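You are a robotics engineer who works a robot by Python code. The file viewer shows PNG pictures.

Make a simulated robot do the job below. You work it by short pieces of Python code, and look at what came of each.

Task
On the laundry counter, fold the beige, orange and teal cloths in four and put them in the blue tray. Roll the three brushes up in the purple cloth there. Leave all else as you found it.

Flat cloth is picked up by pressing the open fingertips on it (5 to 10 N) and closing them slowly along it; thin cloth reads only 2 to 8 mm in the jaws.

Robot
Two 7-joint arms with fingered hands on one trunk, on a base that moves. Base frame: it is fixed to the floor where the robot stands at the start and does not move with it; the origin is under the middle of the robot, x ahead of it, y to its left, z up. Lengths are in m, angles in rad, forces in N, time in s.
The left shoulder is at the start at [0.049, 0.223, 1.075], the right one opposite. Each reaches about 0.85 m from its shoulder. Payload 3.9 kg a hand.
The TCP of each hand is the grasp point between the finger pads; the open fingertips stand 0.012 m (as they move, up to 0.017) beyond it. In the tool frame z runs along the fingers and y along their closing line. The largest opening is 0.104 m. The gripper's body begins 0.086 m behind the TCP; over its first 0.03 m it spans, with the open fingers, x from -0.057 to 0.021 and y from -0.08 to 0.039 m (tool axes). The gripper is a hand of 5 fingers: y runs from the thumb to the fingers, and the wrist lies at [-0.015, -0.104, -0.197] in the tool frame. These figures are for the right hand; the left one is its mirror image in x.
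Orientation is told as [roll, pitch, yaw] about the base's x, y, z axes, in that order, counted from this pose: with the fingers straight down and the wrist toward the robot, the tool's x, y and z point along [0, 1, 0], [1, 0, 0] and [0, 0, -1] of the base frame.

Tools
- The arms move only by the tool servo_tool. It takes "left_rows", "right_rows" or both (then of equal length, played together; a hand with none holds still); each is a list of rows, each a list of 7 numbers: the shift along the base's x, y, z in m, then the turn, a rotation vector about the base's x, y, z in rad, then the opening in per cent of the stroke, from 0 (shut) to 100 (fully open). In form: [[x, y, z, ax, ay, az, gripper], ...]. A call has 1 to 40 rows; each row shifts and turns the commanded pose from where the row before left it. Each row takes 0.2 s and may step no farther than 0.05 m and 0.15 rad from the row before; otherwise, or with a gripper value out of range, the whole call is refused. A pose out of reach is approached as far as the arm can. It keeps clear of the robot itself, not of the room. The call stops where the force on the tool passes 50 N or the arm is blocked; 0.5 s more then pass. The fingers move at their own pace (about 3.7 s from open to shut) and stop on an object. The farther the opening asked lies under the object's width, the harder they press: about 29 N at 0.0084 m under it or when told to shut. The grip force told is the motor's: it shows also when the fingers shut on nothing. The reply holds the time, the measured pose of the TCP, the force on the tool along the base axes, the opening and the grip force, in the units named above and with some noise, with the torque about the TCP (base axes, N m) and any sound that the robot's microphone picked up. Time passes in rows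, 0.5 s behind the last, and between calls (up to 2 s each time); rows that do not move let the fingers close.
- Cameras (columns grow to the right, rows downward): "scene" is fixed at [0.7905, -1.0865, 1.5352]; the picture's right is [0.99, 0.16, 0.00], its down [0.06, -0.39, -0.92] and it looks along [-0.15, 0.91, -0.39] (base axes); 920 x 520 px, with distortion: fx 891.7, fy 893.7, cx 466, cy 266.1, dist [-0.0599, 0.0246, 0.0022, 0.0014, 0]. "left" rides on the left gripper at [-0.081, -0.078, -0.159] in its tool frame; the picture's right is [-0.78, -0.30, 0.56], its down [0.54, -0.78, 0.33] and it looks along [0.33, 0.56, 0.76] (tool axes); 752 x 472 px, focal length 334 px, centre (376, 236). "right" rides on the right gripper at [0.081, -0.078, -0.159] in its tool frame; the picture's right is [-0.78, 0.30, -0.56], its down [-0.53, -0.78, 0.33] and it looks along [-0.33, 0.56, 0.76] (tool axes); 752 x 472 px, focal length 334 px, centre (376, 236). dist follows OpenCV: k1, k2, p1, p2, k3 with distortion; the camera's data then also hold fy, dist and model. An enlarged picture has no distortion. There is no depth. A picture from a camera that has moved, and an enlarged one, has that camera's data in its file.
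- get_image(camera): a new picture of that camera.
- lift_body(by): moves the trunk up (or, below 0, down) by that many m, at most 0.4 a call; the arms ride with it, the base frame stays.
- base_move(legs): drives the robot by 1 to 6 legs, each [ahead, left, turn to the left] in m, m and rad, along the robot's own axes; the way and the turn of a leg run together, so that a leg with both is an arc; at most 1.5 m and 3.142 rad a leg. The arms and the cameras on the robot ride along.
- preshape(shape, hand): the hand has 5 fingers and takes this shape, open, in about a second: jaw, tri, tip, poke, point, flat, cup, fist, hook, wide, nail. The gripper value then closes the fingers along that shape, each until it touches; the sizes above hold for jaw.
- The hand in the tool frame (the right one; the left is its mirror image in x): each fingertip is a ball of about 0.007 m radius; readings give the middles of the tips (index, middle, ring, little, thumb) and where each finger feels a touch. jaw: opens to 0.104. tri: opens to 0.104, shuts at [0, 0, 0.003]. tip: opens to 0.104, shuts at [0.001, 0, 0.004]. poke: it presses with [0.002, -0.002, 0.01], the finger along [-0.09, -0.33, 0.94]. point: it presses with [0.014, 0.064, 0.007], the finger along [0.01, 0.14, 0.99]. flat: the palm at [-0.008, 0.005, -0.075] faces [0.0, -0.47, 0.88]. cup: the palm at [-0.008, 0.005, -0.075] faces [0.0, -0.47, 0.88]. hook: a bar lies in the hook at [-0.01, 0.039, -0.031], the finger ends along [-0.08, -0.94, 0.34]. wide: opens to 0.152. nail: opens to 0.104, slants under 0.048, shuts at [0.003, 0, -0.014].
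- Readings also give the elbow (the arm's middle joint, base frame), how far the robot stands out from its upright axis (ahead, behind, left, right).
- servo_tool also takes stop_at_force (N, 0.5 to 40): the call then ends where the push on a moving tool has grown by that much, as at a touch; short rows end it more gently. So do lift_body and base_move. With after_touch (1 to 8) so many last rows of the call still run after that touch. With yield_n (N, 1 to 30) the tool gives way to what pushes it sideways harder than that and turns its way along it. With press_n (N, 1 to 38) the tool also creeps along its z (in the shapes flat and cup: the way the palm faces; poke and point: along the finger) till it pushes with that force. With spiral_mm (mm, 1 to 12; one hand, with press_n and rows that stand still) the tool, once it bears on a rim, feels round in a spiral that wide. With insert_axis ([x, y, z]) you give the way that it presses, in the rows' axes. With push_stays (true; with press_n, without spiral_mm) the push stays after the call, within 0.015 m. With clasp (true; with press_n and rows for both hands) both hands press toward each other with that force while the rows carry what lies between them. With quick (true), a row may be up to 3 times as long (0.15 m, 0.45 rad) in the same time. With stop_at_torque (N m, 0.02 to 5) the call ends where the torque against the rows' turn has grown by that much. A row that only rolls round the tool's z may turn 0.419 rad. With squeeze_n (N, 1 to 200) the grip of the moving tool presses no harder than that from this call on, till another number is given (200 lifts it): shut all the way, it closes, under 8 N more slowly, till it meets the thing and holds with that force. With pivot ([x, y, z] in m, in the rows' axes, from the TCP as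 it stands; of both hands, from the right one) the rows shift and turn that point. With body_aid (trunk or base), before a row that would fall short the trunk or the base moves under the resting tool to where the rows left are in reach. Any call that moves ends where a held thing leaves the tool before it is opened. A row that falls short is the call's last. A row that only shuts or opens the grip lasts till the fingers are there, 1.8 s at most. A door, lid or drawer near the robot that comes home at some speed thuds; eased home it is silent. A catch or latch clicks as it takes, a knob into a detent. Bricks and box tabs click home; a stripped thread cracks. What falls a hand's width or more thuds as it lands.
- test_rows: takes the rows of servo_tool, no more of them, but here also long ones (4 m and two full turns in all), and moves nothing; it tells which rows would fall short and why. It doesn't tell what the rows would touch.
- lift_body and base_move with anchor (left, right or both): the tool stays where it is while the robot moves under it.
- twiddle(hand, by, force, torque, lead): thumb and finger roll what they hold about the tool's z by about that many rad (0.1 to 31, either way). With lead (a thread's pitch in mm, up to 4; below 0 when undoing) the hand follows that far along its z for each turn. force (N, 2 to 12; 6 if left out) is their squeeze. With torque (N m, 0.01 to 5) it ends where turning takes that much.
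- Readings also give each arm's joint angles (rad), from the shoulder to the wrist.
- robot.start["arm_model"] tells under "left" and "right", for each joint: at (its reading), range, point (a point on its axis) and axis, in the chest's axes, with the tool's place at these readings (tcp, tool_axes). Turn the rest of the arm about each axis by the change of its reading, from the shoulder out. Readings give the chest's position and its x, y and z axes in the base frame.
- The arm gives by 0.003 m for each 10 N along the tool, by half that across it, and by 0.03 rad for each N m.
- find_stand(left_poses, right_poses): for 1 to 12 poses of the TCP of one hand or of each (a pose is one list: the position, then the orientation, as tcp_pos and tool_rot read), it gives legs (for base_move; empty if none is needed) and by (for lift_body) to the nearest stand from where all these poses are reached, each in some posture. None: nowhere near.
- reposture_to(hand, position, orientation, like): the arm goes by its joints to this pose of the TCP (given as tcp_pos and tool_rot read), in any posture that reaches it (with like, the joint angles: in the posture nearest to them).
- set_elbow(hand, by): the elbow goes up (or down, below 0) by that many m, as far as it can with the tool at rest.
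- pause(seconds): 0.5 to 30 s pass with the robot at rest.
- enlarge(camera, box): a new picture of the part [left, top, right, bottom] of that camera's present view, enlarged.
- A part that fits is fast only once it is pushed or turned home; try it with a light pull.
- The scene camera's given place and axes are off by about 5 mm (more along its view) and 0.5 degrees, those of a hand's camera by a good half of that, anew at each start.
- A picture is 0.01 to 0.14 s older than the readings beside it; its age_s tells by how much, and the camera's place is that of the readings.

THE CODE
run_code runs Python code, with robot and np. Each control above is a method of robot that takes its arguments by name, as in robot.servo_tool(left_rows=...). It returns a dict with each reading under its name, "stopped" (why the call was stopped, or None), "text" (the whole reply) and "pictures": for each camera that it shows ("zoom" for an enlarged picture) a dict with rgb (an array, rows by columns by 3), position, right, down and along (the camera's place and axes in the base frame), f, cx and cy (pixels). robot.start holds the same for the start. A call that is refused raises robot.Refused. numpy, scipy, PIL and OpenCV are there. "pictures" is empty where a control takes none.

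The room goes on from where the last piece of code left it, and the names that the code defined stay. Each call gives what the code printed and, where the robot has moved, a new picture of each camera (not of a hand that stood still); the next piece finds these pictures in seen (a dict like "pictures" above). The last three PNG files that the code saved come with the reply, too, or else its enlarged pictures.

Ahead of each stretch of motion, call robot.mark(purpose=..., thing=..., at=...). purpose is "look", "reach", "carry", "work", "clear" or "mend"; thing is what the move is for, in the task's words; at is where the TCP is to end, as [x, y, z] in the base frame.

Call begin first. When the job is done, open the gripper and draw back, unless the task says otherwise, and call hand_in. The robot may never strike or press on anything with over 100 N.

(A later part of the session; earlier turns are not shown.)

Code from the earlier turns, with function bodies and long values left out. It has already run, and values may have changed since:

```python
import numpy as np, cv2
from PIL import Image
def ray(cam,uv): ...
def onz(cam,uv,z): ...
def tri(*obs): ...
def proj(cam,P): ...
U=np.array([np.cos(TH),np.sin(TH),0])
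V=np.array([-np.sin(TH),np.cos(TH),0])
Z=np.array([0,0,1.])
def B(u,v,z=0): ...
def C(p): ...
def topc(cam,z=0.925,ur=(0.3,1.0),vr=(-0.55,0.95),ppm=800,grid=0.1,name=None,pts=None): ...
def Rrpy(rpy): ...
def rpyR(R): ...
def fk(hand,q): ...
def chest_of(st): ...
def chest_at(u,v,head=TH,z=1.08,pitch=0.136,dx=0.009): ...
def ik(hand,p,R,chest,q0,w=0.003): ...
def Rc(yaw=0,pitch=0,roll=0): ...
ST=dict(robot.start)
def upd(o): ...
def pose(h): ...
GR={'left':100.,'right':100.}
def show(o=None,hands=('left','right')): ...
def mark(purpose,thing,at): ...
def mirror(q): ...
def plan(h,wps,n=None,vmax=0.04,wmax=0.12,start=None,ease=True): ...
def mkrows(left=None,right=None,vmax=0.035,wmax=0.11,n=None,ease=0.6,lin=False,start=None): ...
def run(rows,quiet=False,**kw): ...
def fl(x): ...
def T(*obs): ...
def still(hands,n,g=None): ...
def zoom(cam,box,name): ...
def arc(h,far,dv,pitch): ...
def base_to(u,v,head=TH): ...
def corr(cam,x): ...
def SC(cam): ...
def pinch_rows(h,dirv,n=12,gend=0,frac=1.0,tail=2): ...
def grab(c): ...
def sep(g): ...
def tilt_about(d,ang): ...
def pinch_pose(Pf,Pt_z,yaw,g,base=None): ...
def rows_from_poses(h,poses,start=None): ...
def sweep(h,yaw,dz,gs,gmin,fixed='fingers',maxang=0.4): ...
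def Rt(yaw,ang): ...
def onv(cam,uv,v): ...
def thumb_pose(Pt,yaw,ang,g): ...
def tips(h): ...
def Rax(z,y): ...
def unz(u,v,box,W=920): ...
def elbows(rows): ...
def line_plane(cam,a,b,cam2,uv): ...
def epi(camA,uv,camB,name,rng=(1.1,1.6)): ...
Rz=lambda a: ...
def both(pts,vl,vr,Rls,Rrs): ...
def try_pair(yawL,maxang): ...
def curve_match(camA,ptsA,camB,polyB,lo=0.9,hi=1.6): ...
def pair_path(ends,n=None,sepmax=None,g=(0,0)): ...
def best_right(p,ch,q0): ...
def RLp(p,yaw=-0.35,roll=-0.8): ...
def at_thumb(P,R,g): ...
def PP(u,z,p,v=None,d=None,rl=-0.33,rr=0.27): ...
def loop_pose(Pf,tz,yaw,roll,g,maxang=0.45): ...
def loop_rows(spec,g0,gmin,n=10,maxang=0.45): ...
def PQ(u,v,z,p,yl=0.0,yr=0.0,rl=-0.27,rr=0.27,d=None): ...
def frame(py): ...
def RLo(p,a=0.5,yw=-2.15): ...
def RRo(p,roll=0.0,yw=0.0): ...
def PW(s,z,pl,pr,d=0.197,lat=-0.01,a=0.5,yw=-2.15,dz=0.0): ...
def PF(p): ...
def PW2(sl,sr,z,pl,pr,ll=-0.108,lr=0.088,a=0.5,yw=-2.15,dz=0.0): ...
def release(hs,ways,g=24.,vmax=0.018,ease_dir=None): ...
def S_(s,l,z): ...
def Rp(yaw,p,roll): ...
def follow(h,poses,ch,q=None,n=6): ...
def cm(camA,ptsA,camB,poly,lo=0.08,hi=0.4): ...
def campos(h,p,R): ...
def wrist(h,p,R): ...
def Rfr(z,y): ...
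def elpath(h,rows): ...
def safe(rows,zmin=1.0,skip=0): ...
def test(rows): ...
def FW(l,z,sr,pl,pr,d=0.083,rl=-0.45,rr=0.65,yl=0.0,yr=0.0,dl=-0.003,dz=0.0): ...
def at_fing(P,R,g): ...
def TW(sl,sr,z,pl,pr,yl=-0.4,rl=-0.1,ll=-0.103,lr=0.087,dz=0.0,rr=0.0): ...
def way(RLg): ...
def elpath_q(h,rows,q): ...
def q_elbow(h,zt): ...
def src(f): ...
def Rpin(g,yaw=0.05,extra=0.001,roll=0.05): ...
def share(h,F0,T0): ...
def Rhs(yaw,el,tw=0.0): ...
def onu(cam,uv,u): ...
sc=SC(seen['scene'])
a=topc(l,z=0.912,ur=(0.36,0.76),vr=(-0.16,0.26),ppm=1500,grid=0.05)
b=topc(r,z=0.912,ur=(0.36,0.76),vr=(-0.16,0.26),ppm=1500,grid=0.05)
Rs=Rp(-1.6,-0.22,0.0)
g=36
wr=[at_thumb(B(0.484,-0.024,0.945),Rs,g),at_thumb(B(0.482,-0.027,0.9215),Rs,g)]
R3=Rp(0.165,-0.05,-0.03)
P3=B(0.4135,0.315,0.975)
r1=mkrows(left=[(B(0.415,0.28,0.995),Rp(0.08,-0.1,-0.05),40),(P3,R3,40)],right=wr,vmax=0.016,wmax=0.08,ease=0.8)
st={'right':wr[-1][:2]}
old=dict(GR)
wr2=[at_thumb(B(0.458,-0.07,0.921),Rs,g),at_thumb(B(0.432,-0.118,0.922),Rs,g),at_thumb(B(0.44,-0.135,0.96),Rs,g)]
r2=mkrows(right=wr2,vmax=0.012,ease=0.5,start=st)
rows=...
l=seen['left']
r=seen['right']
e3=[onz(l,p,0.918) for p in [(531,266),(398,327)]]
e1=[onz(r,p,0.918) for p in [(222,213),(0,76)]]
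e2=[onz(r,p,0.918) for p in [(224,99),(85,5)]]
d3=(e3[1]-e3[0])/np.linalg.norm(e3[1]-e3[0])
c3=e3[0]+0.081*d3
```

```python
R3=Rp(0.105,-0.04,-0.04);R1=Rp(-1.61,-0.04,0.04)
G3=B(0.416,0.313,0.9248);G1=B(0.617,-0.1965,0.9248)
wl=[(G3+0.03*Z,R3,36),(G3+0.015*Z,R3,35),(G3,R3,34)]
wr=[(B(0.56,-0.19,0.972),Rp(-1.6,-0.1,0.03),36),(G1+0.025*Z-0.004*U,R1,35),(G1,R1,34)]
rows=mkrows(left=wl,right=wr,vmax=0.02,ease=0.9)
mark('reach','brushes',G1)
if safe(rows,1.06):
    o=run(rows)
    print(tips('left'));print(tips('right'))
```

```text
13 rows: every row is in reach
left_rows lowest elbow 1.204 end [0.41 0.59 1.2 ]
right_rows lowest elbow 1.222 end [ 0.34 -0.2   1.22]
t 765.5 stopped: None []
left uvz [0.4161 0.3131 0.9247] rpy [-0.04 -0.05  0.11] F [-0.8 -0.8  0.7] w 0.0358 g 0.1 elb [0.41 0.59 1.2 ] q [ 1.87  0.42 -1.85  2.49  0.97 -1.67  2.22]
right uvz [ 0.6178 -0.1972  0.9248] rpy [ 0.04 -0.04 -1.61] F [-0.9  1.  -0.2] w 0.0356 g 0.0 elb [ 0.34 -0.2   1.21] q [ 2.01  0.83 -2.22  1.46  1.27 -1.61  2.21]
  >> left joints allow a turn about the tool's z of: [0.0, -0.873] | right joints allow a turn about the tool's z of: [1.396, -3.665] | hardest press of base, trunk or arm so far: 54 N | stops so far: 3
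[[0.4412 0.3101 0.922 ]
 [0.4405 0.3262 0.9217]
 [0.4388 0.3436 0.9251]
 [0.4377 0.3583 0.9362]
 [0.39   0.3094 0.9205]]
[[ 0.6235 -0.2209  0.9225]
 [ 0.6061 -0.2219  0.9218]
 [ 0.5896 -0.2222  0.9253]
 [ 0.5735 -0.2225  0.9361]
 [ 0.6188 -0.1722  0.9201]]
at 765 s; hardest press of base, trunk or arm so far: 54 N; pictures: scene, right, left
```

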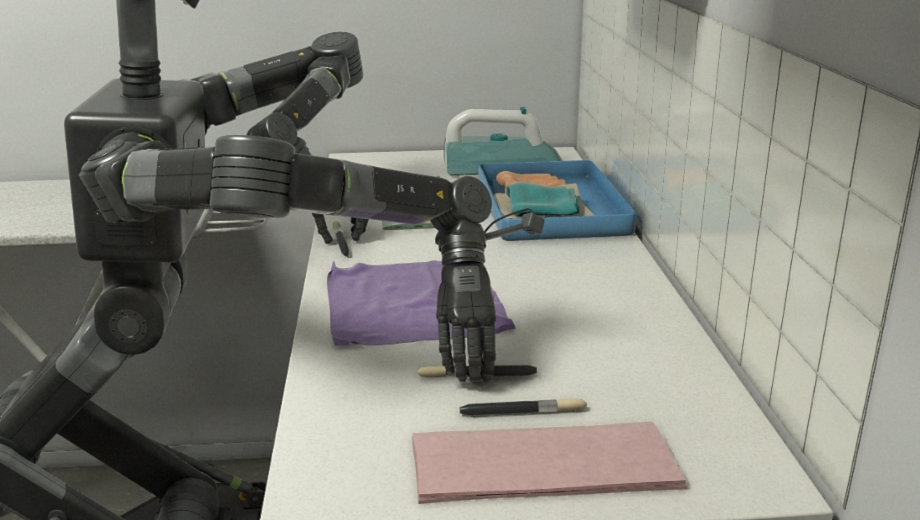

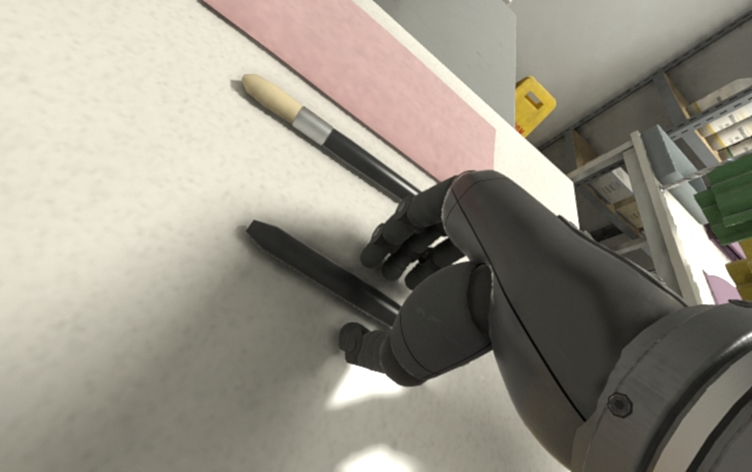

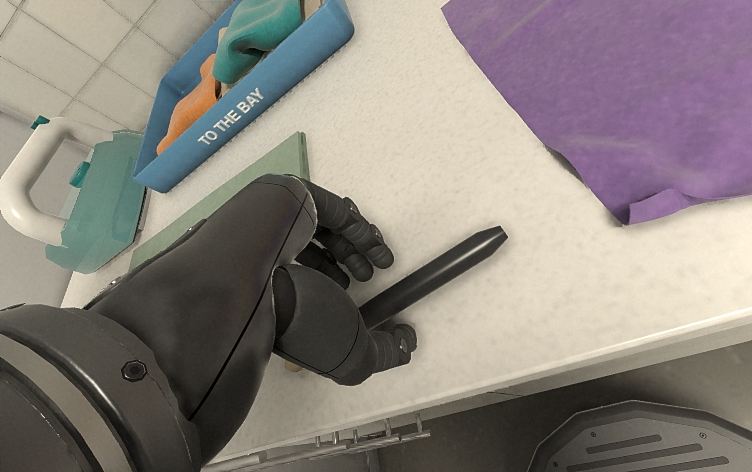

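```python
rr=[[0,0,-0.0006,0,0,0,g] for g in (29.,24.,19.,14.)]+[[0,0,0,0,0,0,0.]]
o=run({'left_rows':rr,'right_rows':rr},squeeze_n=10)
print(tips('left'));print(tips('right'))
```

```text
t 768.5 stopped: None [('left_touch', [[-0.0072, 0.0092, 0.0031], [0.0109, 0.0079, 0.0031], [0.0278, 0.0067, 0.0017], None, [-0.0004, -0.0062, 0.0019]]), ('right_touch', [[0.0065, 0.0085, 0.0031], [-0.0108, 0.0083, 0.0025], [-0.0272, 0.0071, 0.0013], None, [-0.0003, -0.0071, 0.0023]])]
left uvz [0.4164 0.3137 0.9224] rpy [-0.04 -0.05  0.11] F [-0.9 -0.8  0.8] w 0.0158 g 10.3 elb [0.41 0.59 1.2 ] q [ 1.87  0.43 -1.86  2.49  0.96 -1.67  2.22]
right uvz [ 0.6171 -0.1966  0.9225] rpy [ 0.04 -0.04 -1.61] F [-1.1  1.  -0.1] w 0.0164 g 10.5 elb [ 0.34 -0.2   1.21] q [ 2.01  0.83 -2.22  1.46  1.27 -1.61  2.22]
  >> left_touch: [[-0.0072, 0.0092, 0.0031], [0.0109, 0.0079, 0.0031], [0.0278, 0.0067, 0.0017], -, [-0.0004, -0.0062, 0.0019]] | right_touch: [[0.0065, 0.0085, 0.0031], [-0.0108, 0.0083, 0.0025], [-0.0272, 0.0071, 0.0013], -, [-0.0003, -0.0071, 0.0023]] | left joints allow a turn about the tool's z of: [0.0, -0.873] | right joints allow a turn about the tool's z of: [1.396, -3.665] | hardest press of base, trunk or arm so far: 54 N | stops so far: 3
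[[0.4308 0.3085 0.9198]
 [0.43   0.3261 0.9201]
 [0.4265 0.3432 0.9222]
 [0.4245 0.3571 0.9334]
 [0.4043 0.3117 0.9193]]
[[ 0.6224 -0.2109  0.9199]
 [ 0.6054 -0.2096  0.9202]
 [ 0.5888 -0.2078  0.9218]
 [ 0.5739 -0.2059  0.9336]
 [ 0.6189 -0.1847  0.9195]]
at 768 s; hardest press of base, trunk or arm so far: 54 N; pictures: scene, right, left
```

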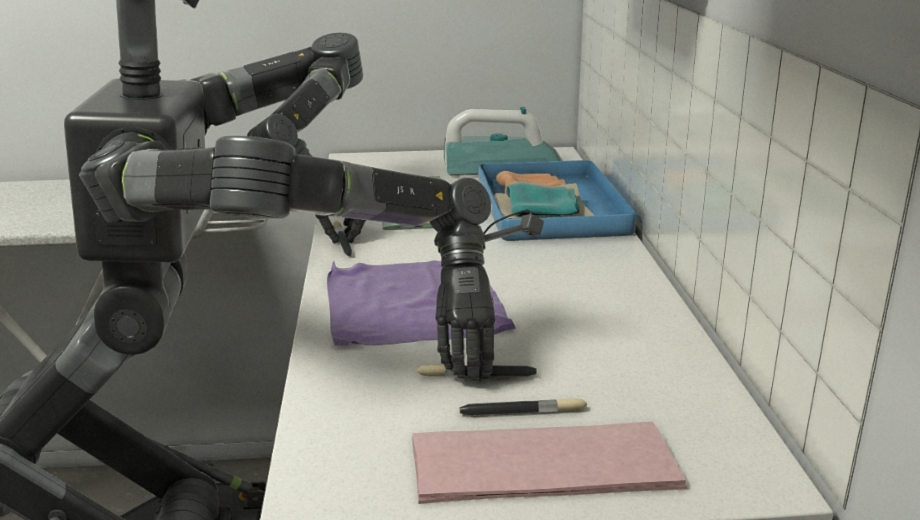

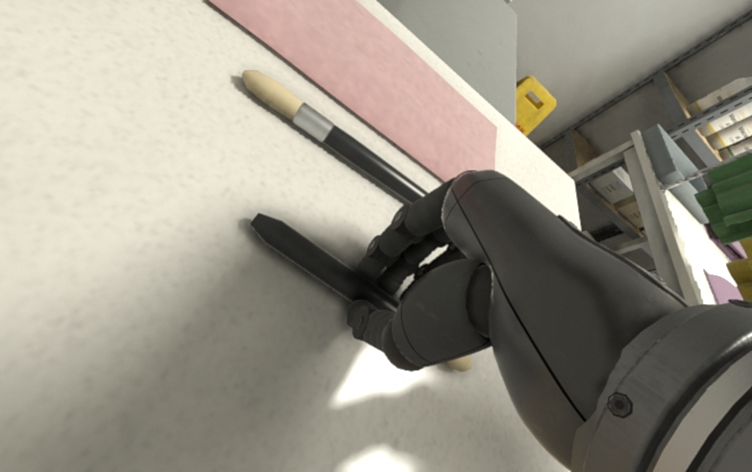

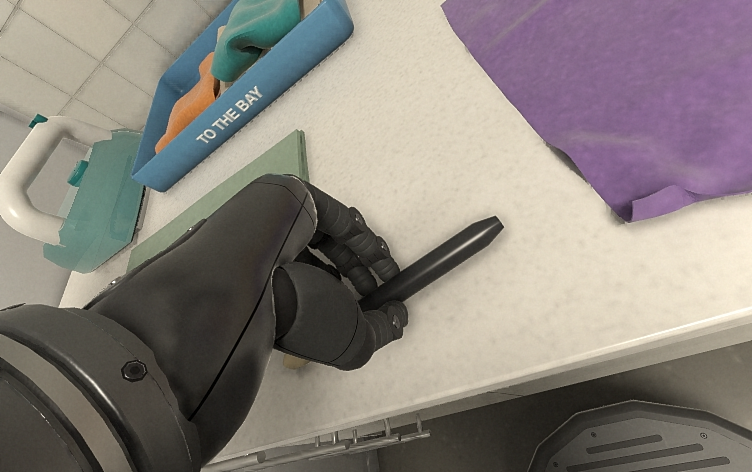

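```python
l=seen['left'];r=seen['right']
CY=0.075;CO=B(0.402,0.045,0.0)
cf=np.cos(CY)*U+np.sin(CY)*V;cg=-np.sin(CY)*U+np.cos(CY)*V
def K(s,lat,z): return CO+s*cf+lat*cg+z*Z
def KI(p): return np.array([(p-CO)@cf,(p-CO)@cg,p[2]])
def brush_in_hand(h,cam,end,mid):
    a=onz(cam,end,0.918);p,R=pose(h)
    t=ST[h+'_touch'];m=p+R@np.array([0,(t[0][1]+t[1][1])/4+t[4][1]/2,0.003]);m[2]=0.918
    b=onz(cam,mid,0.918)
    d=(m-a)/np.linalg.norm(m-a);d2=(b-a)/np.linalg.norm(b-a)
    print(h,'end',np.round(C(a),4),'dir',np.round(C(d),3),np.round(C(d2),3))
    d=(d+d2)/2;c_=a+0.081*d
    return R.T@(c_-p),R.T@d,R
def place_pose(bh,s,lat=0.0,z=0.9195,Rref=None,dyaw=0.):
    c_,d_,R0=bh;R1=Rz(dyaw)@R0;d=R1@d_
    if d@cg<0: d=-d
    ang=np.arctan2(np.cross(d,cg)[2],d@cg);R=Rz(ang)@R1
    return K(s,lat,z)-R@c_,R
bl=brush_in_hand('left',l,(502,222),(375,298));br=brush_in_hand('right',r,(254,218),(352,287))
PL,RL=place_pose(bl,0.074);PR,RR=place_pose(br,0.113,dyaw=1.6)
print(np.round(C(PL),4),np.round(C(PR),4),np.round(C(RL[:,1]),3),np.round(C(RR[:,1]),3))
pl,Rl=pose('left');pr,Rr=pose('right')
wl=[(pl+0.03*Z,Rl,0),(B(0.46,0.17,0.975),RL,0),(PL+0.025*Z,RL,0),(PL,RL,0)]
wr=[(pr+0.025*Z,Rr,0),(B(0.60,-0.20,0.97),Rz(0.7)@Rr,0),(B(0.56,-0.20,0.975),Rz(1.3)@Rr,0),(B(0.545,-0.195,0.975),RR,0)]
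rows=mkrows(left=wl,right=wr,vmax=0.025,wmax=0.1,ease=0.9)
mark('carry','brushes',PL)
ok=safe(rows,1.06)
```

```text
left end [0.4295 0.2373 0.918 ] dir [-0.152  0.988  0.   ] [-0.115  0.993  0.   ]
right end [ 0.6939 -0.2078  0.918 ] dir [-0.991  0.135  0.   ] [-0.991  0.136  0.   ]
[0.4733 0.0469 0.9239] [0.5137 0.0567 0.924 ] [0.998 0.049 0.045] [0.985 0.168 0.045]
24 rows: every row is in reach
left_rows lowest elbow 1.188 end [0.42 0.35 1.19]
right_rows lowest elbow 1.208 end [ 0.14 -0.3   1.14]
at 768 s; hardest press of base, trunk or arm so far: 54 N; pictures: scene
```

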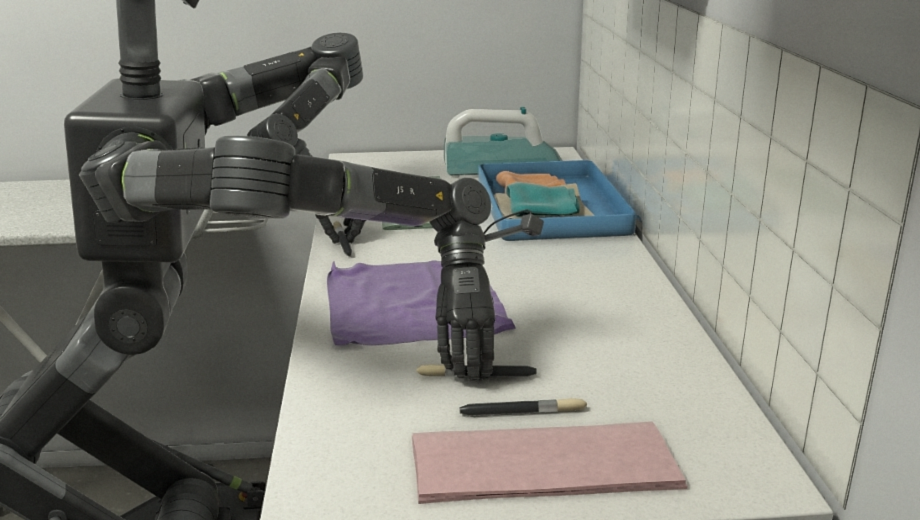

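```python
if ok:
    o=run(rows)
    print(tips('left'))
    zs=SC(zoom('scene',[290,200,610,385],'zs.png'))
```

```text
t 773.8 stopped: None [('left_touch', [[-0.0058, 0.0099, 0.0037], [0.0117, 0.0082, 0.0028], [0.0269, 0.007, 0.0012], None, [-0.0003, -0.0069, 0.0031]]), ('right_touch', [[0.0069, 0.009, 0.0034], [-0.0114, 0.0082, 0.0027], [-0.0273, 0.0084, 0.0019], None, [-0.0001, -0.0071, 0.0027]])]
left uvz [0.473  0.0459 0.9237] rpy [-0.04 -0.04  0.04] F [-1.2 -1.   0.7] w 0.0128 g 9.8 elb [0.42 0.36 1.13] q [ 1.63 -0.29 -1.62  1.56  0.9  -1.7   1.88]
right uvz [ 0.5454 -0.1958  0.9751] rpy [ 0.04 -0.04  0.17] F [-0.9  0.6 -0.1] w 0.0136 g 10.1 elb [ 0.14 -0.3   1.14] q [ 2.21  1.54 -2.05  1.82  1.56 -0.96  0.14]
  >> left_touch: [[-0.0058, 0.0099, 0.0037], [0.0117, 0.0082, 0.0028], [0.0269, 0.007, 0.0012], -, [-0.0003, -0.0069, 0.0031]] | right_touch: [[0.0069, 0.009, 0.0034], [-0.0114, 0.0082, 0.0027], [-0.0273, 0.0084, 0.0019], -, [-0.0001, -0.0071, 0.0027]] | left joints allow a turn about the tool's z of: [2.793, -0.349] | right joints allow a turn about the tool's z of: [2.967, -2.793] | hardest press of base, trunk or arm so far: 54 N | stops so far: 3
[[0.487  0.0397 0.9211]
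 [0.4867 0.0572 0.9208]
 [0.4839 0.0724 0.9227]
 [0.482  0.0882 0.9346]
 [0.4614 0.0453 0.9198]]
at 774 s; hardest press of base, trunk or arm so far: 54 N; pictures: scene, right, left, zs.png
```

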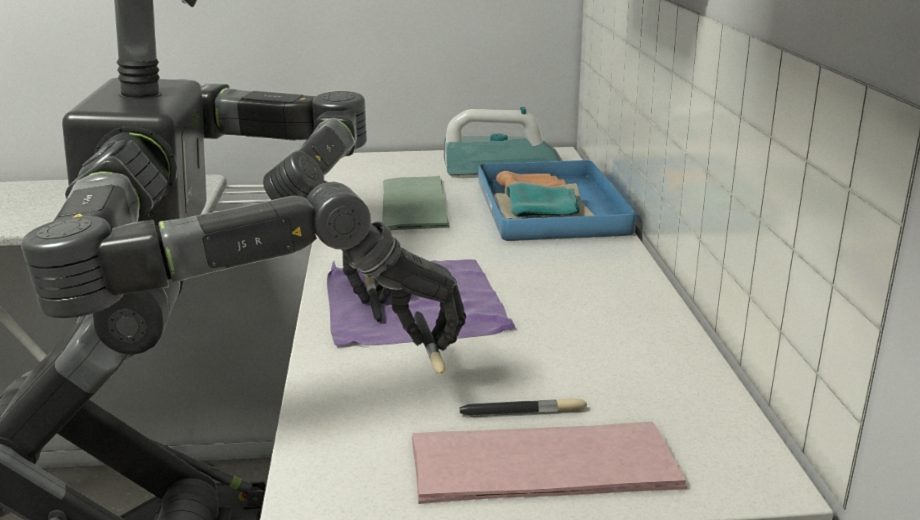

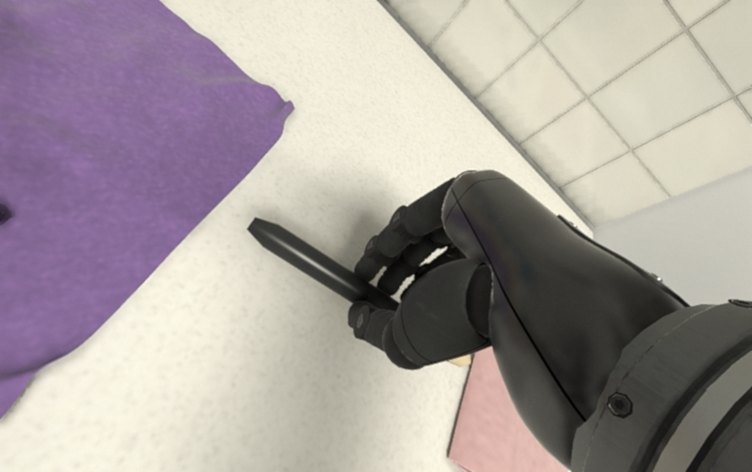

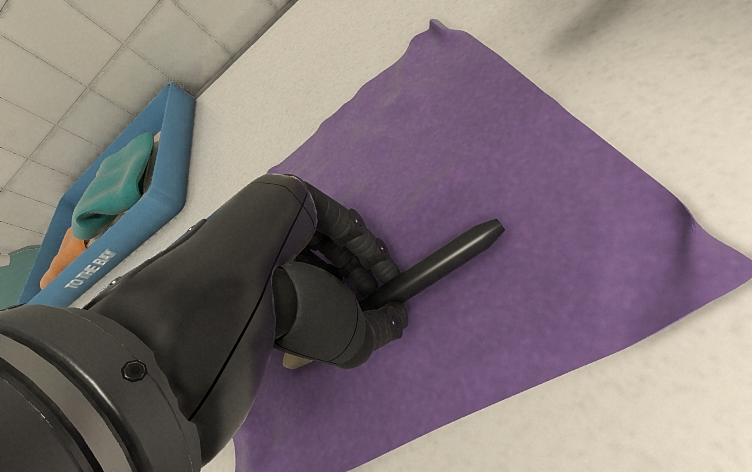

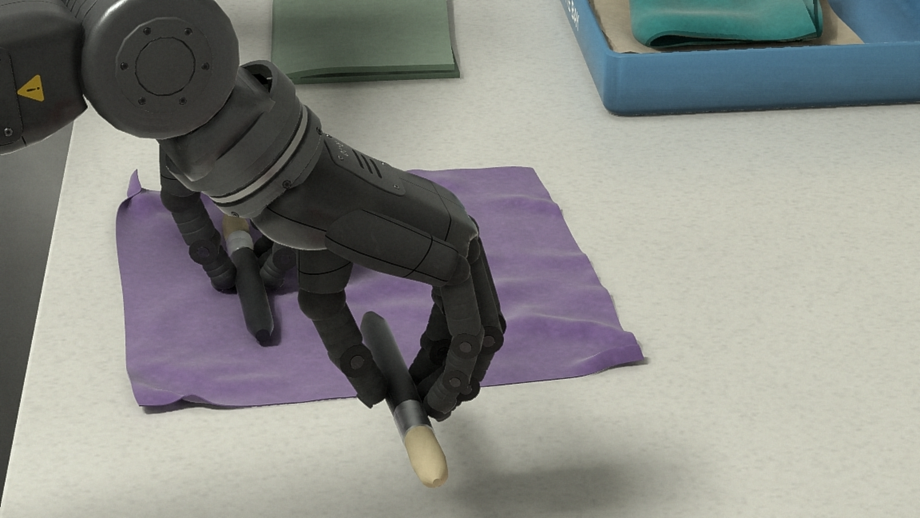

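```python
r=seen['right']
a,e=tri((r,(251,222)),(zs,(372,316)));b=onz(zs,(436,484),a[2]);print(np.round(KI(a),4),e,np.round(KI(b),4))
pl,Rl=pose('left');pr,Rr=pose('right')
r1={'left_rows':[[0,0,0.0003,0,0,0,18.],[0,0,0.001,0,0,0,24.],[0,0,0.003,0,0,0,30.]],'right_rows':[[0,0,0,0,0,0,0.]]*3}
old=dict(GR);GR['left']=30
Rh=Rp(-0.45,-0.1,-0.05)
wl=[(pl+0.03*Z,Rl,34),(K(0.06,0.09,1.0),Rp(-0.2,-0.08,-0.05),38),(K(0.04,0.21,1.01),Rh,40),(K(0.035,0.215,1.005),Rh,40)]
wr=[(pr+0.002*V,Rr,0),(K(0.125,-0.15,0.972),RR,0),(PR+0.025*Z-0.01*cg,RR,0),(PR,RR,0)]
r2=mkrows(left=wl,right=wr,vmax=0.02,ease=0.8,start={'left':(pl+0.0043*Z,Rl)});GR.update(old)
rows={k:r1[k]+r2[k] for k in r1}
mark('carry','brushes',PR)
ok=safe(rows,1.06)
```

```text
[ 0.1208 -0.1735  0.9737] [0.0007, 0.0007] [ 0.126  -0.3426  0.9737]
22 rows: every row is in reach
left_rows lowest elbow 1.133 end [0.4  0.63 1.16]
right_rows lowest elbow 1.189 end [ 0.28 -0.25  1.19]
at 774 s; hardest press of base, trunk or arm so far: 54 N; pictures: scene
```

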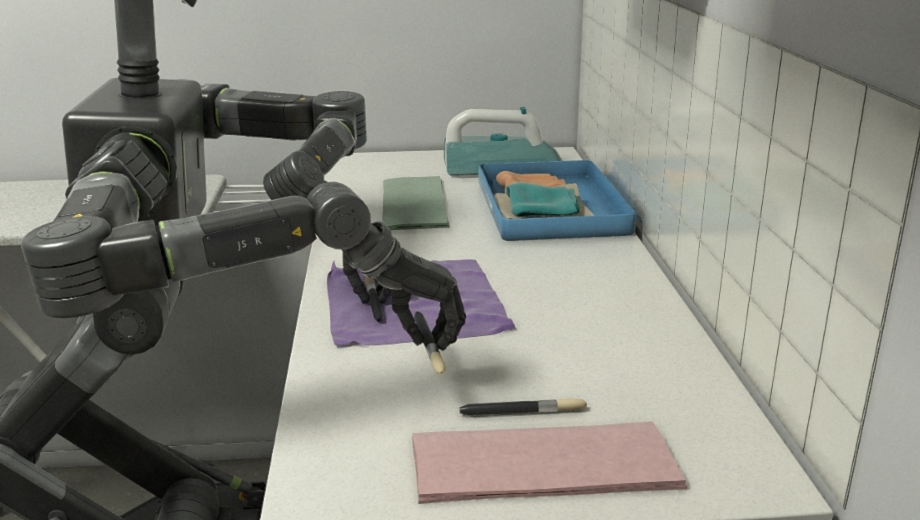

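```python
if ok:
    o=run(rows)
    print(tips('right'))
    zs=SC(zoom('scene',[290,200,610,385],'zs.png'))
```

```text
t 779.1 stopped: None [('right_touch', [[0.0064, 0.0081, 0.0029], [-0.0103, 0.0067, 0.0031], [-0.0269, 0.0069, 0.0021], None, [-0.0008, -0.0077, 0.0028]])]
left uvz [0.4212 0.2632 1.005 ] rpy [-0.05 -0.1  -0.44] F [-0.9 -1.   0.4] w 0.0408 g 0.1 elb [0.4  0.63 1.18] q [ 1.81  0.56 -1.48  2.45  1.06 -1.46  1.51]
right uvz [0.5137 0.0578 0.9235] rpy [ 0.04 -0.05  0.17] F [-0.9  1.1  0.4] w 0.014 g 9.7 elb [ 0.28 -0.25  1.19] q [ 2.04  1.06 -2.1   2.31  0.9  -0.99  1.34]
  >> right_touch: [[0.0064, 0.0081, 0.0029], [-0.0103, 0.0067, 0.0031], [-0.0269, 0.0069, 0.0021], -, [-0.0008, -0.0077, 0.0028]] | left joints allow a turn about the tool's z of: [4.363, -1.571] | right joints allow a turn about the tool's z of: [1.92, -4.014] | hardest press of base, trunk or arm so far: 54 N | stops so far: 3
[[0.5261 0.065  0.9199]
 [0.5285 0.0495 0.9204]
 [0.5296 0.0336 0.9226]
 [0.532  0.0176 0.9337]
 [0.5019 0.0559 0.9213]]
at 779 s; hardest press of base, trunk or arm so far: 54 N; pictures: scene, right, left, zs.png
```

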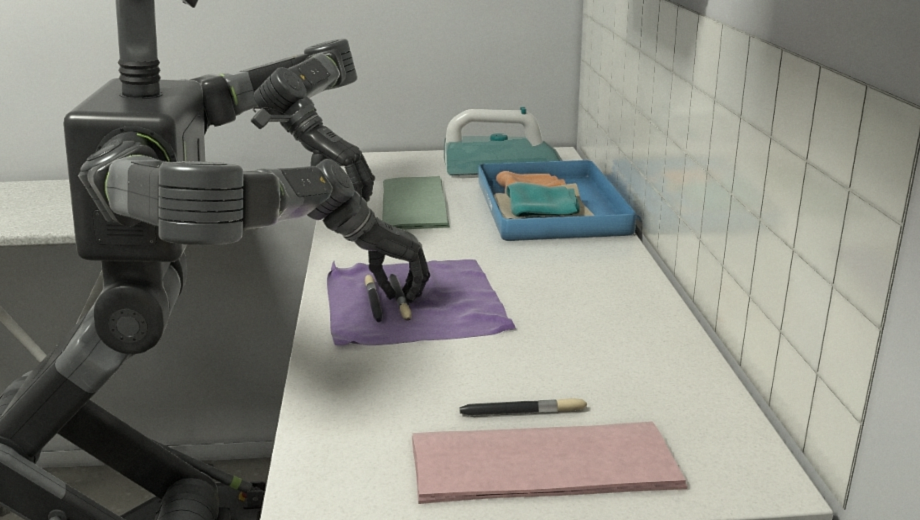

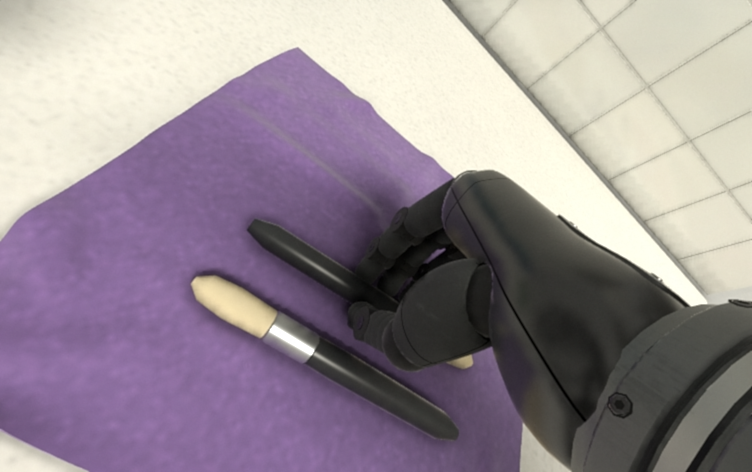

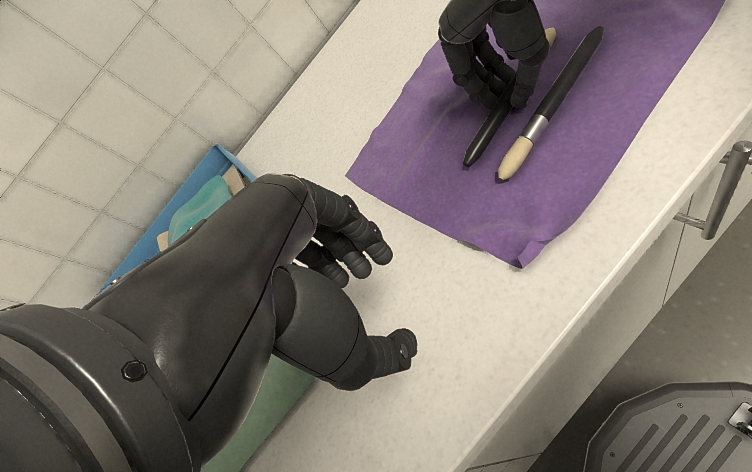

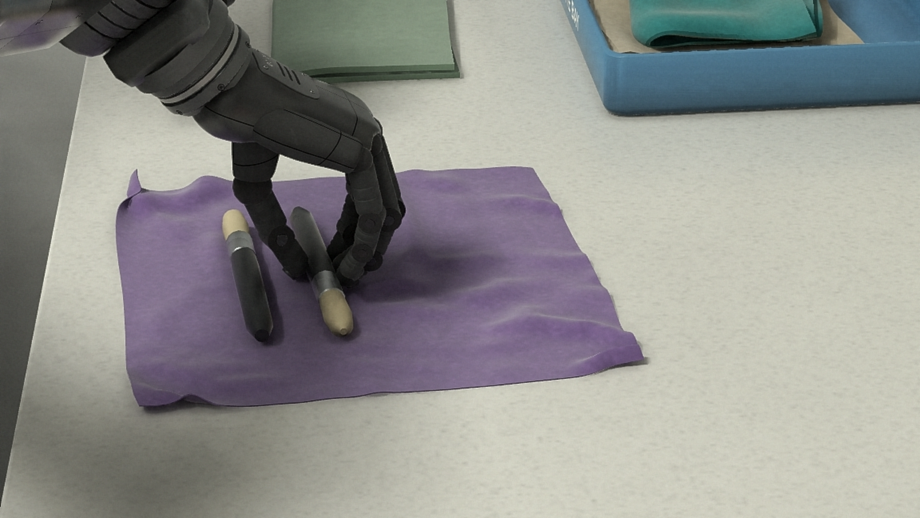

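```python
r=seen['right']
print('A',[np.round(KI(onz(r,p,0.919)),4) for p in [(193,281),(458,433)]],'B',[np.round(KI(onz(r,p,0.919)),4) for p in [(252,224),(472,363)]])
pr,Rr=pose('right')
r1=[[*fl(0.0007*cf+0.0003*Z),0,0,0,18.],[*fl(0.0007*cf+0.001*Z),0,0,0,23.],[0,0,0.004,0,0,0,27.]]
old=dict(GR);GR['right']=27
R2=Rp(-1.58,-0.04,0.04);G2=B(0.657,-0.291,0.9248)
wr=[(pr+0.03*Z,Rr,30),(B(0.57,-0.08,0.985),Rp(-0.6,-0.04,0.04),33),(G2+0.045*Z-0.01*U+0.02*V,Rp(-1.48,-0.04,0.04),34),(G2+0.022*Z,R2,34)]
r2=mkrows(right=wr,vmax=0.03,wmax=0.12,ease=0.7,start={'right':(pr+0.0053*Z+0.0014*cf,Rr)});GR.update(old)
rows={'right_rows':r1+r2['right_rows']}
mark('reach','brushes',G2)
if safe(rows,1.06):
    o=run(rows)
    zs=SC(zoom('scene',[290,200,610,385],'zs.png'))
```

```text
A [array([0.0696, 0.0851, 0.919 ]), array([ 0.0747, -0.0802,  0.919 ])] B [array([0.11  , 0.0814, 0.919 ]), array([ 0.1182, -0.0813,  0.919 ])]
22 rows: every row is in reach
right_rows lowest elbow 1.191 end [ 0.34 -0.21  1.19]
t 784.5 stopped: None []
right uvz [ 0.6571 -0.2916  0.9467] rpy [ 0.03 -0.04 -1.58] F [-1.2  0.7  0. ] w 0.0358 g 0.1 elb [ 0.34 -0.2   1.2 ] q [ 1.94  0.84 -2.14  1.09  1.23 -1.49  1.84]
  >> right joints allow a turn about the tool's z of: [0.524, -2.443] | hardest press of base, trunk or arm so far: 54 N | stops so far: 3
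at 784 s; hardest press of base, trunk or arm so far: 54 N; pictures: scene, right, zs.png
```

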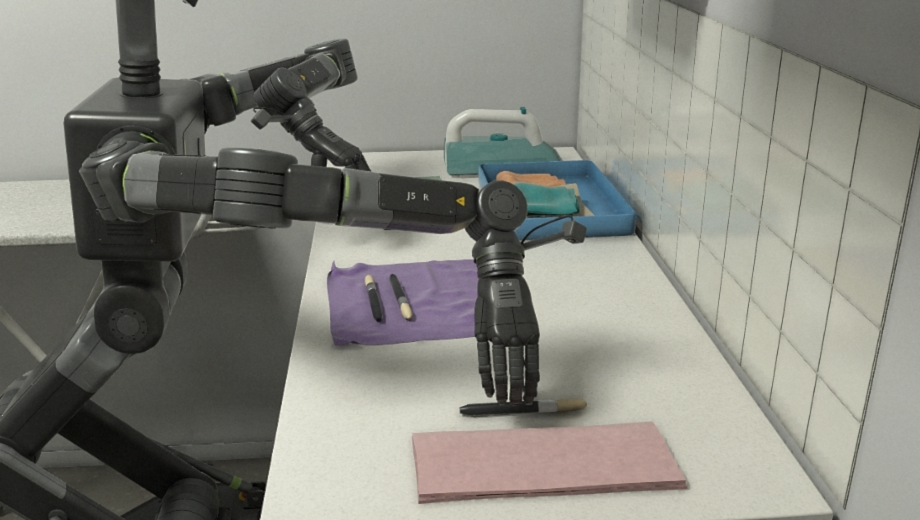

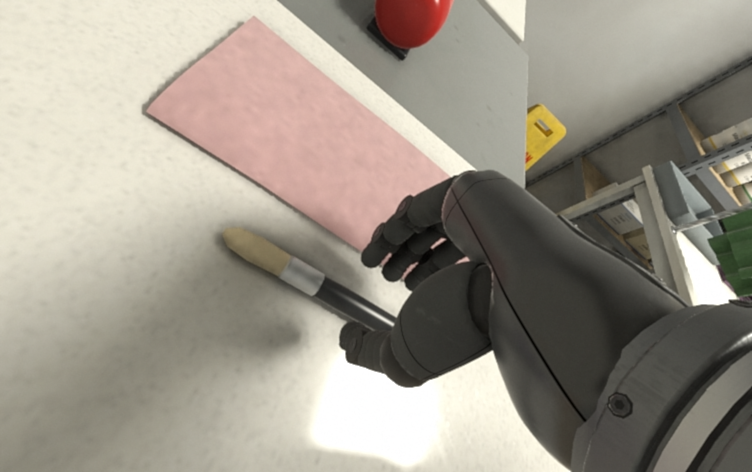

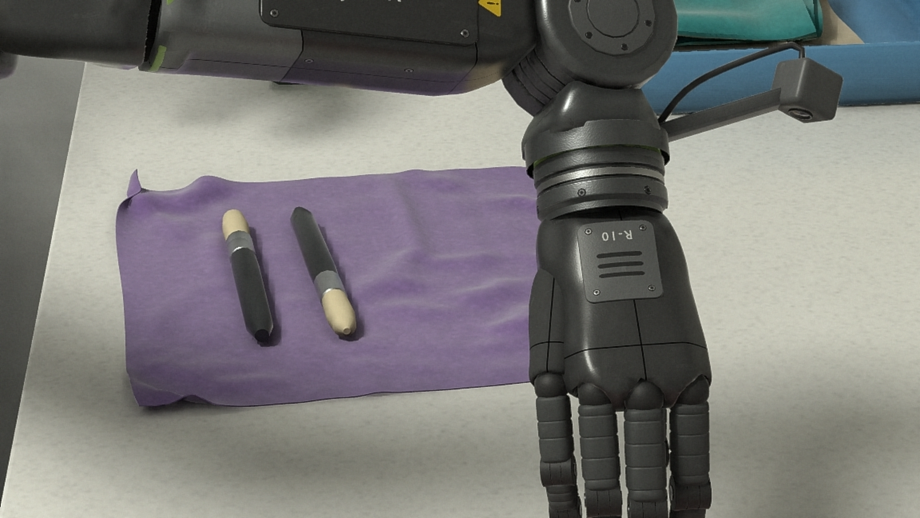

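```python
r=seen['right']
e2=[onz(r,p,0.918) for p in [(223,235),(322,287),(385,322)]];print([np.round(C(p),4) for p in e2],'pink edge',np.round(C(onz(r,(330,230),0.915)),4))
d=(e2[2]-e2[0])/np.linalg.norm(e2[2]-e2[0]);c2=e2[0]+0.079*d;print(np.round(C(c2),4),np.round(C(d),3))
assert abs(C(c2)[1]+0.291)<0.006
G2=c2.copy();G2[2]=0.9245
rows=mkrows(right=[(G2,Rp(-1.55,-0.04,0.04),31)],n=4,ease=0.6)
rows['right_rows']+=[[0,0,-0.0006,0,0,0,g] for g in (26.,21.,16.)]+[[0,0,0,0,0,0,0.]]
if safe(rows,1.06):
    o=run(rows,squeeze_n=10)
    print(tips('right'))
```

```text
[array([ 0.7433, -0.2941,  0.918 ]), array([ 0.6781, -0.2956,  0.918 ]), array([ 0.628 , -0.2955,  0.918 ])] pink edge [ 0.6881 -0.3375  0.915 ]
[ 0.6643 -0.2951  0.918 ] [-1.    -0.013  0.   ]
8 rows: every row is in reach
right_rows lowest elbow 1.182 end [ 0.34 -0.2   1.18]
t 788.2 stopped: None [('right_touch', [[0.0064, 0.0102, 0.0022], [-0.0103, 0.0085, 0.0024], [-0.0267, 0.008, 0.0017], None, [0.0012, -0.0059, 0.0023]])]
right uvz [ 0.6649 -0.295   0.9228] rpy [ 0.04 -0.04 -1.56] F [-0.9  0.9 -0.3] w 0.0176 g 9.8 elb [ 0.34 -0.2   1.18] q [ 1.88  0.83 -2.13  1.05  1.21 -1.43  1.84]
  >> right_touch: [[0.0064, 0.0102, 0.0022], [-0.0103, 0.0085, 0.0024], [-0.0267, 0.008, 0.0017], -, [0.0012, -0.0059, 0.0023]] | right joints allow a turn about the tool's z of: [0.524, -2.269] | hardest press of base, trunk or arm so far: 54 N | stops so far: 3
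[[ 0.6721 -0.3085  0.9205]
 [ 0.6542 -0.3103  0.9203]
 [ 0.6372 -0.3082  0.9227]
 [ 0.622  -0.3084  0.9336]
 [ 0.6657 -0.2829  0.9204]]
at 788 s; hardest press of base, trunk or arm so far: 54 N; pictures: scene, right
```

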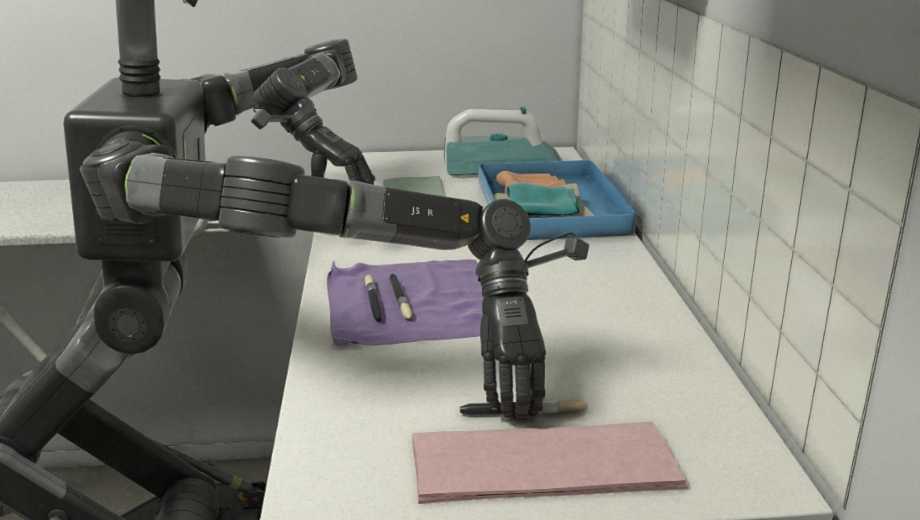

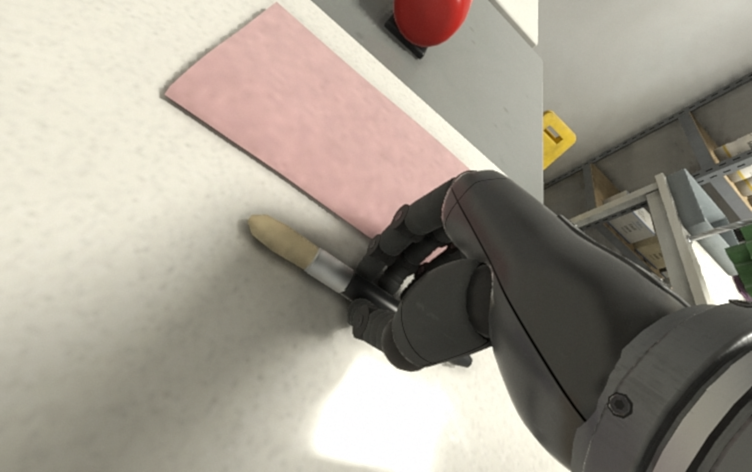

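```python
r=seen['right']
a=onz(r,(249,220),0.918);b=onz(r,(471,363),0.918);print(np.round(C(a),4),np.round(C(b),4))
pr,Rr=pose('right');d=(b-a)/np.linalg.norm(b-a)
br=(Rr.T@((a+b)/2-pr),Rr.T@d,Rr)
PR,RR=place_pose(br,0.149,dyaw=1.6,z=0.9197);RR=Rz(0.04)@RR
print(np.round(KI(PR),4),np.round(C(RR[:,1]),3))
wr=[(pr+0.03*Z,Rr,0),(B(0.62,-0.17,0.985),Rz(0.8)@Rr,0),(PR+0.035*Z-0.02*cg,RR,0),(PR,RR,0)]
rows=mkrows(right=wr,vmax=0.03,wmax=0.12,ease=0.9)
mark('carry','brushes',PR)
if safe(rows,1.06):
    o=run(rows)
    print(np.round([KI(B(*t)) for t in tips('right')],4))
    zs=SC(zoom('scene',[290,200,610,385],'zs.png'))
```

```text
[ 0.7439 -0.2994  0.918 ] [ 0.5788 -0.2941  0.918 ]
[0.1471 0.0035 0.9245] [0.986 0.163 0.044]
21 rows: every row is in reach
right_rows lowest elbow 1.184 end [ 0.3  -0.24  1.2 ]
t 792.9 stopped: None [('right_touch', [[0.0059, 0.0087, 0.0044], [-0.0109, 0.01, 0.0042], [-0.0284, 0.0078, 0.0035], None, [0.0004, -0.0067, 0.0031]])]
right uvz [0.5485 0.0593 0.9249] rpy [ 0.04 -0.04  0.17] F [-0.7  0.8 -0.2] w 0.0126 g 10.6 elb [ 0.3  -0.24  1.2 ] q [ 2.03  0.99 -2.1   2.18  0.97 -0.94  1.28]
  >> right_touch: [[0.0059, 0.0087, 0.0044], [-0.0109, 0.01, 0.0042], [-0.0284, 0.0078, 0.0035], -, [0.0004, -0.0067, 0.0031]] | right joints allow a turn about the tool's z of: [2.094, -0.524] | hardest press of base, trunk or arm so far: 54 N | stops so far: 3
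[[ 0.1595  0.0101  0.9219]
 [ 0.1617 -0.0064  0.9208]
 [ 0.1638 -0.0223  0.9228]
 [ 0.1619 -0.0395  0.9358]
 [ 0.1355  0.0021  0.9215]]
at 793 s; hardest press of base, trunk or arm so far: 54 N; pictures: scene, right, zs.png
```

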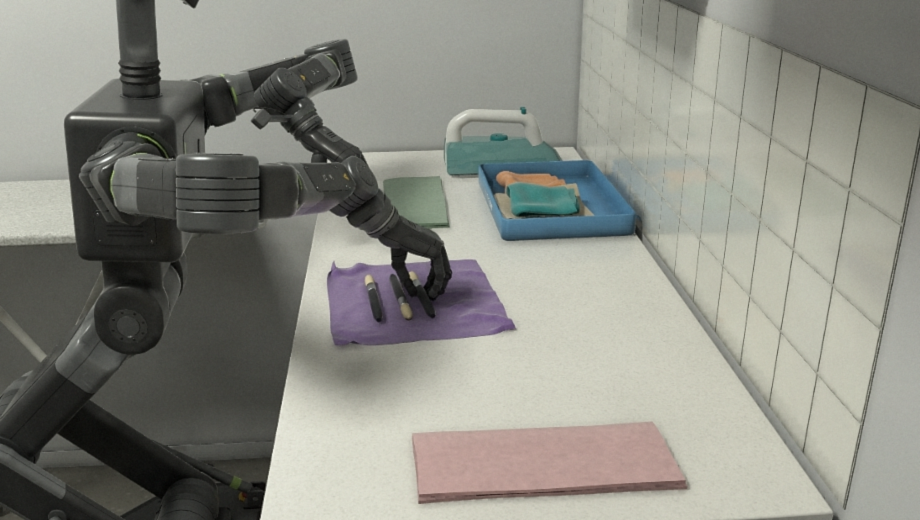

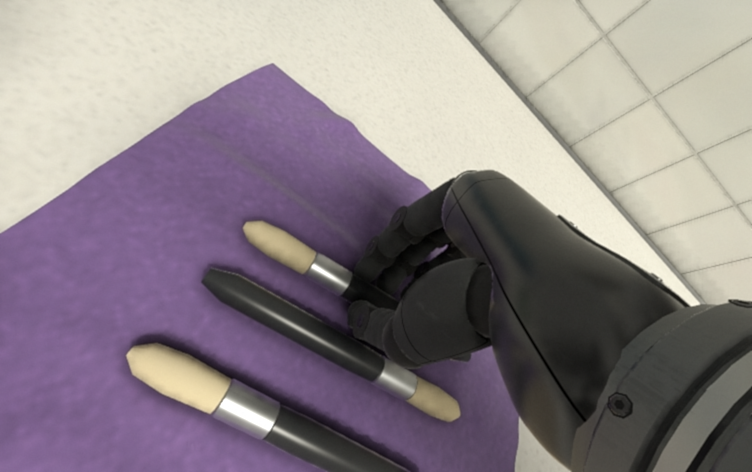

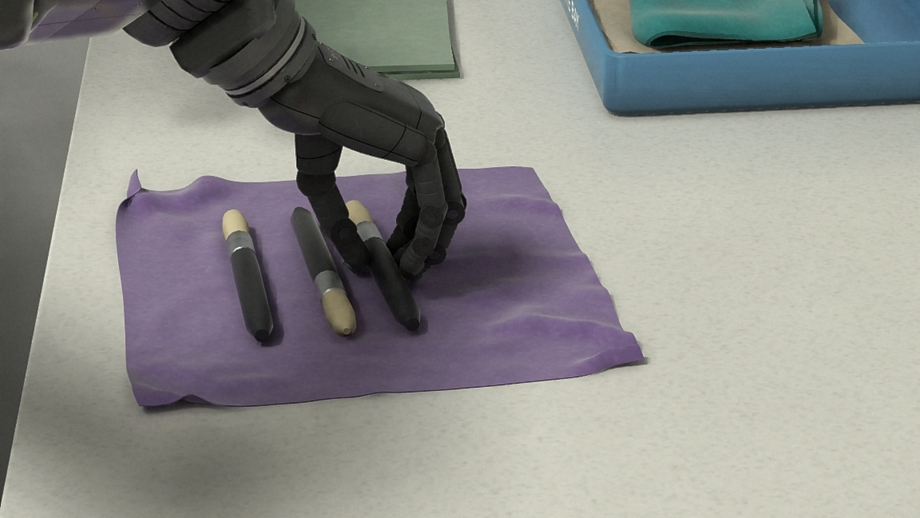

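```python
pr,Rr=pose('right')
r1=[[*fl(0.001*cf+0.0003*Z),0,0,0,17.],[*fl(0.0015*cf+0.0005*Z),0,0,0,21.],[*fl(0.001*cf+0.0005*Z),0,0,0,24.]]
old=dict(GR);GR['right']=24;g=24
Rn=Rp(0.12,0.5,0.04)
wr=[at_fing(K(0.170,0.003,0.9232),Rp(0.14,0.3,0.04),g),at_fing(K(0.162,0.003,0.9228),Rn,g),at_fing(K(0.1445,0.003,0.9225),Rn,g)]
r2=mkrows(right=wr,vmax=0.005,wmax=0.09,ease=0.7,start={'right':(pr+0.0013*Z+0.0035*cf,Rr)});GR.update(old)
rows={'right_rows':r1+r2['right_rows']}
mark('work','brushes',wr[-1][0])
if safe(rows,1.06):
    o=run(rows)
    print(np.round([KI(B(*t)) for t in tips('right')],4))
    zs=SC(zoom('scene',[290,200,610,385],'zs.png'))
```

```text
15 rows: every row is in reach
right_rows lowest elbow 1.2 end [ 0.34 -0.19  1.22]
t 796.6 stopped: None []
right uvz [0.5305 0.0568 0.9351] rpy [0.04 0.49 0.12] F [-1.   1.2 -0.2] w 0.0248 g 0.0 elb [ 0.34 -0.19  1.23] q [ 2.04  0.79 -2.04  1.82  1.71 -1.21  0.86]
  >> right joints allow a turn about the tool's z of: [2.094, -2.269] | hardest press of base, trunk or arm so far: 54 N | stops so far: 3
[[ 0.1437  0.0097  0.9227]
 [ 0.1437 -0.0082  0.9215]
 [ 0.148  -0.0259  0.9234]
 [ 0.156  -0.0406  0.9341]
 [ 0.1102  0.001   0.9419]]
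at 797 s; hardest press of base, trunk or arm so far: 54 N; pictures: scene, right, zs.png
```

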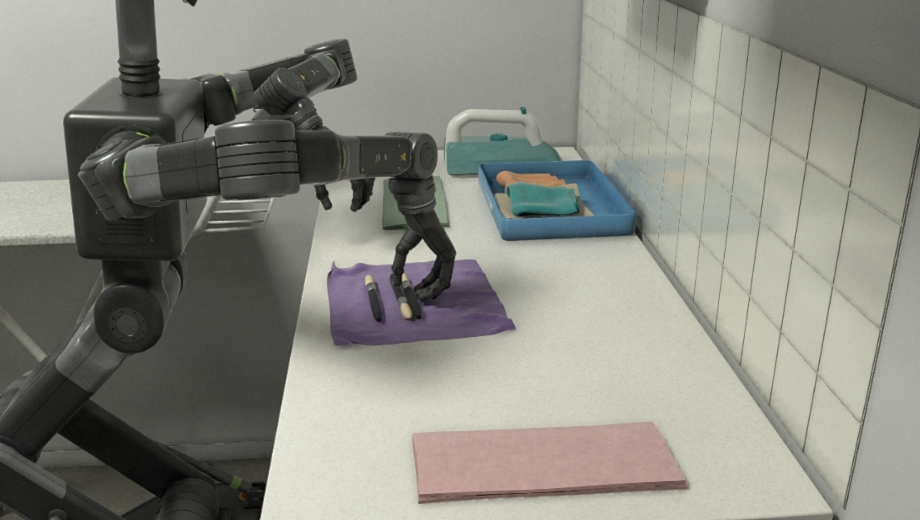

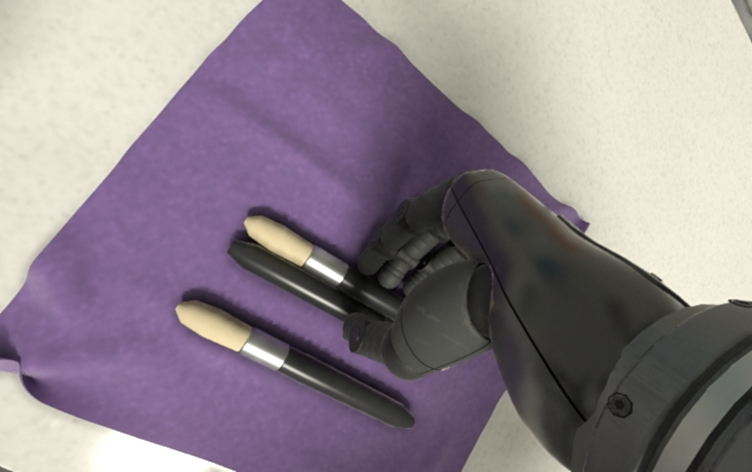

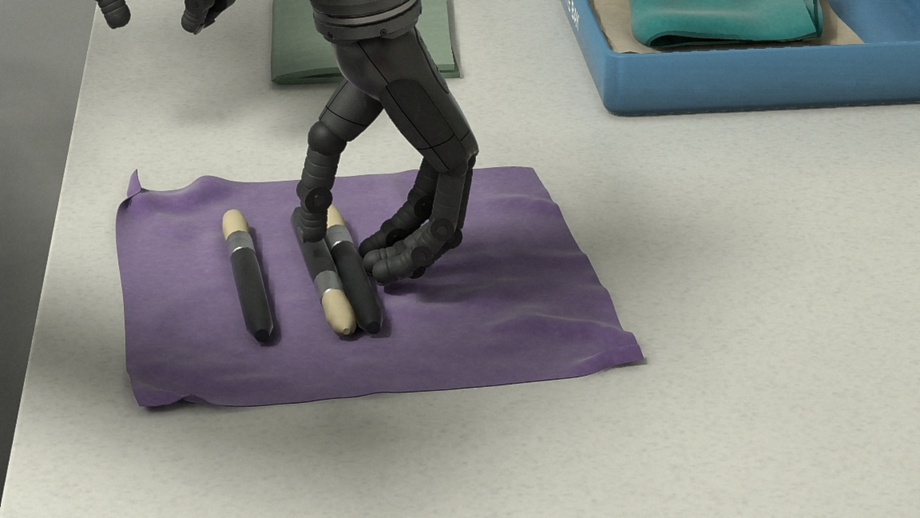

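```python
zl=zoom('left',[440,190,600,300],'zl.png')
c=proj(sc,K(0.02,0.14,0.92));z1=SC(zoom('scene',[c[0]-77,c[1]-43,c[0]+77,c[1]+43],'z1.png'))
c=proj(sc,K(0.02,-0.14,0.92));z2=SC(zoom('scene',[c[0]-77,c[1]-43,c[0]+77,c[1]+43],'z2.png'))
```

```text
at 797 s; hardest press of base, trunk or arm so far: 54 N; pictures: zl.png, z1.png, z2.png
```

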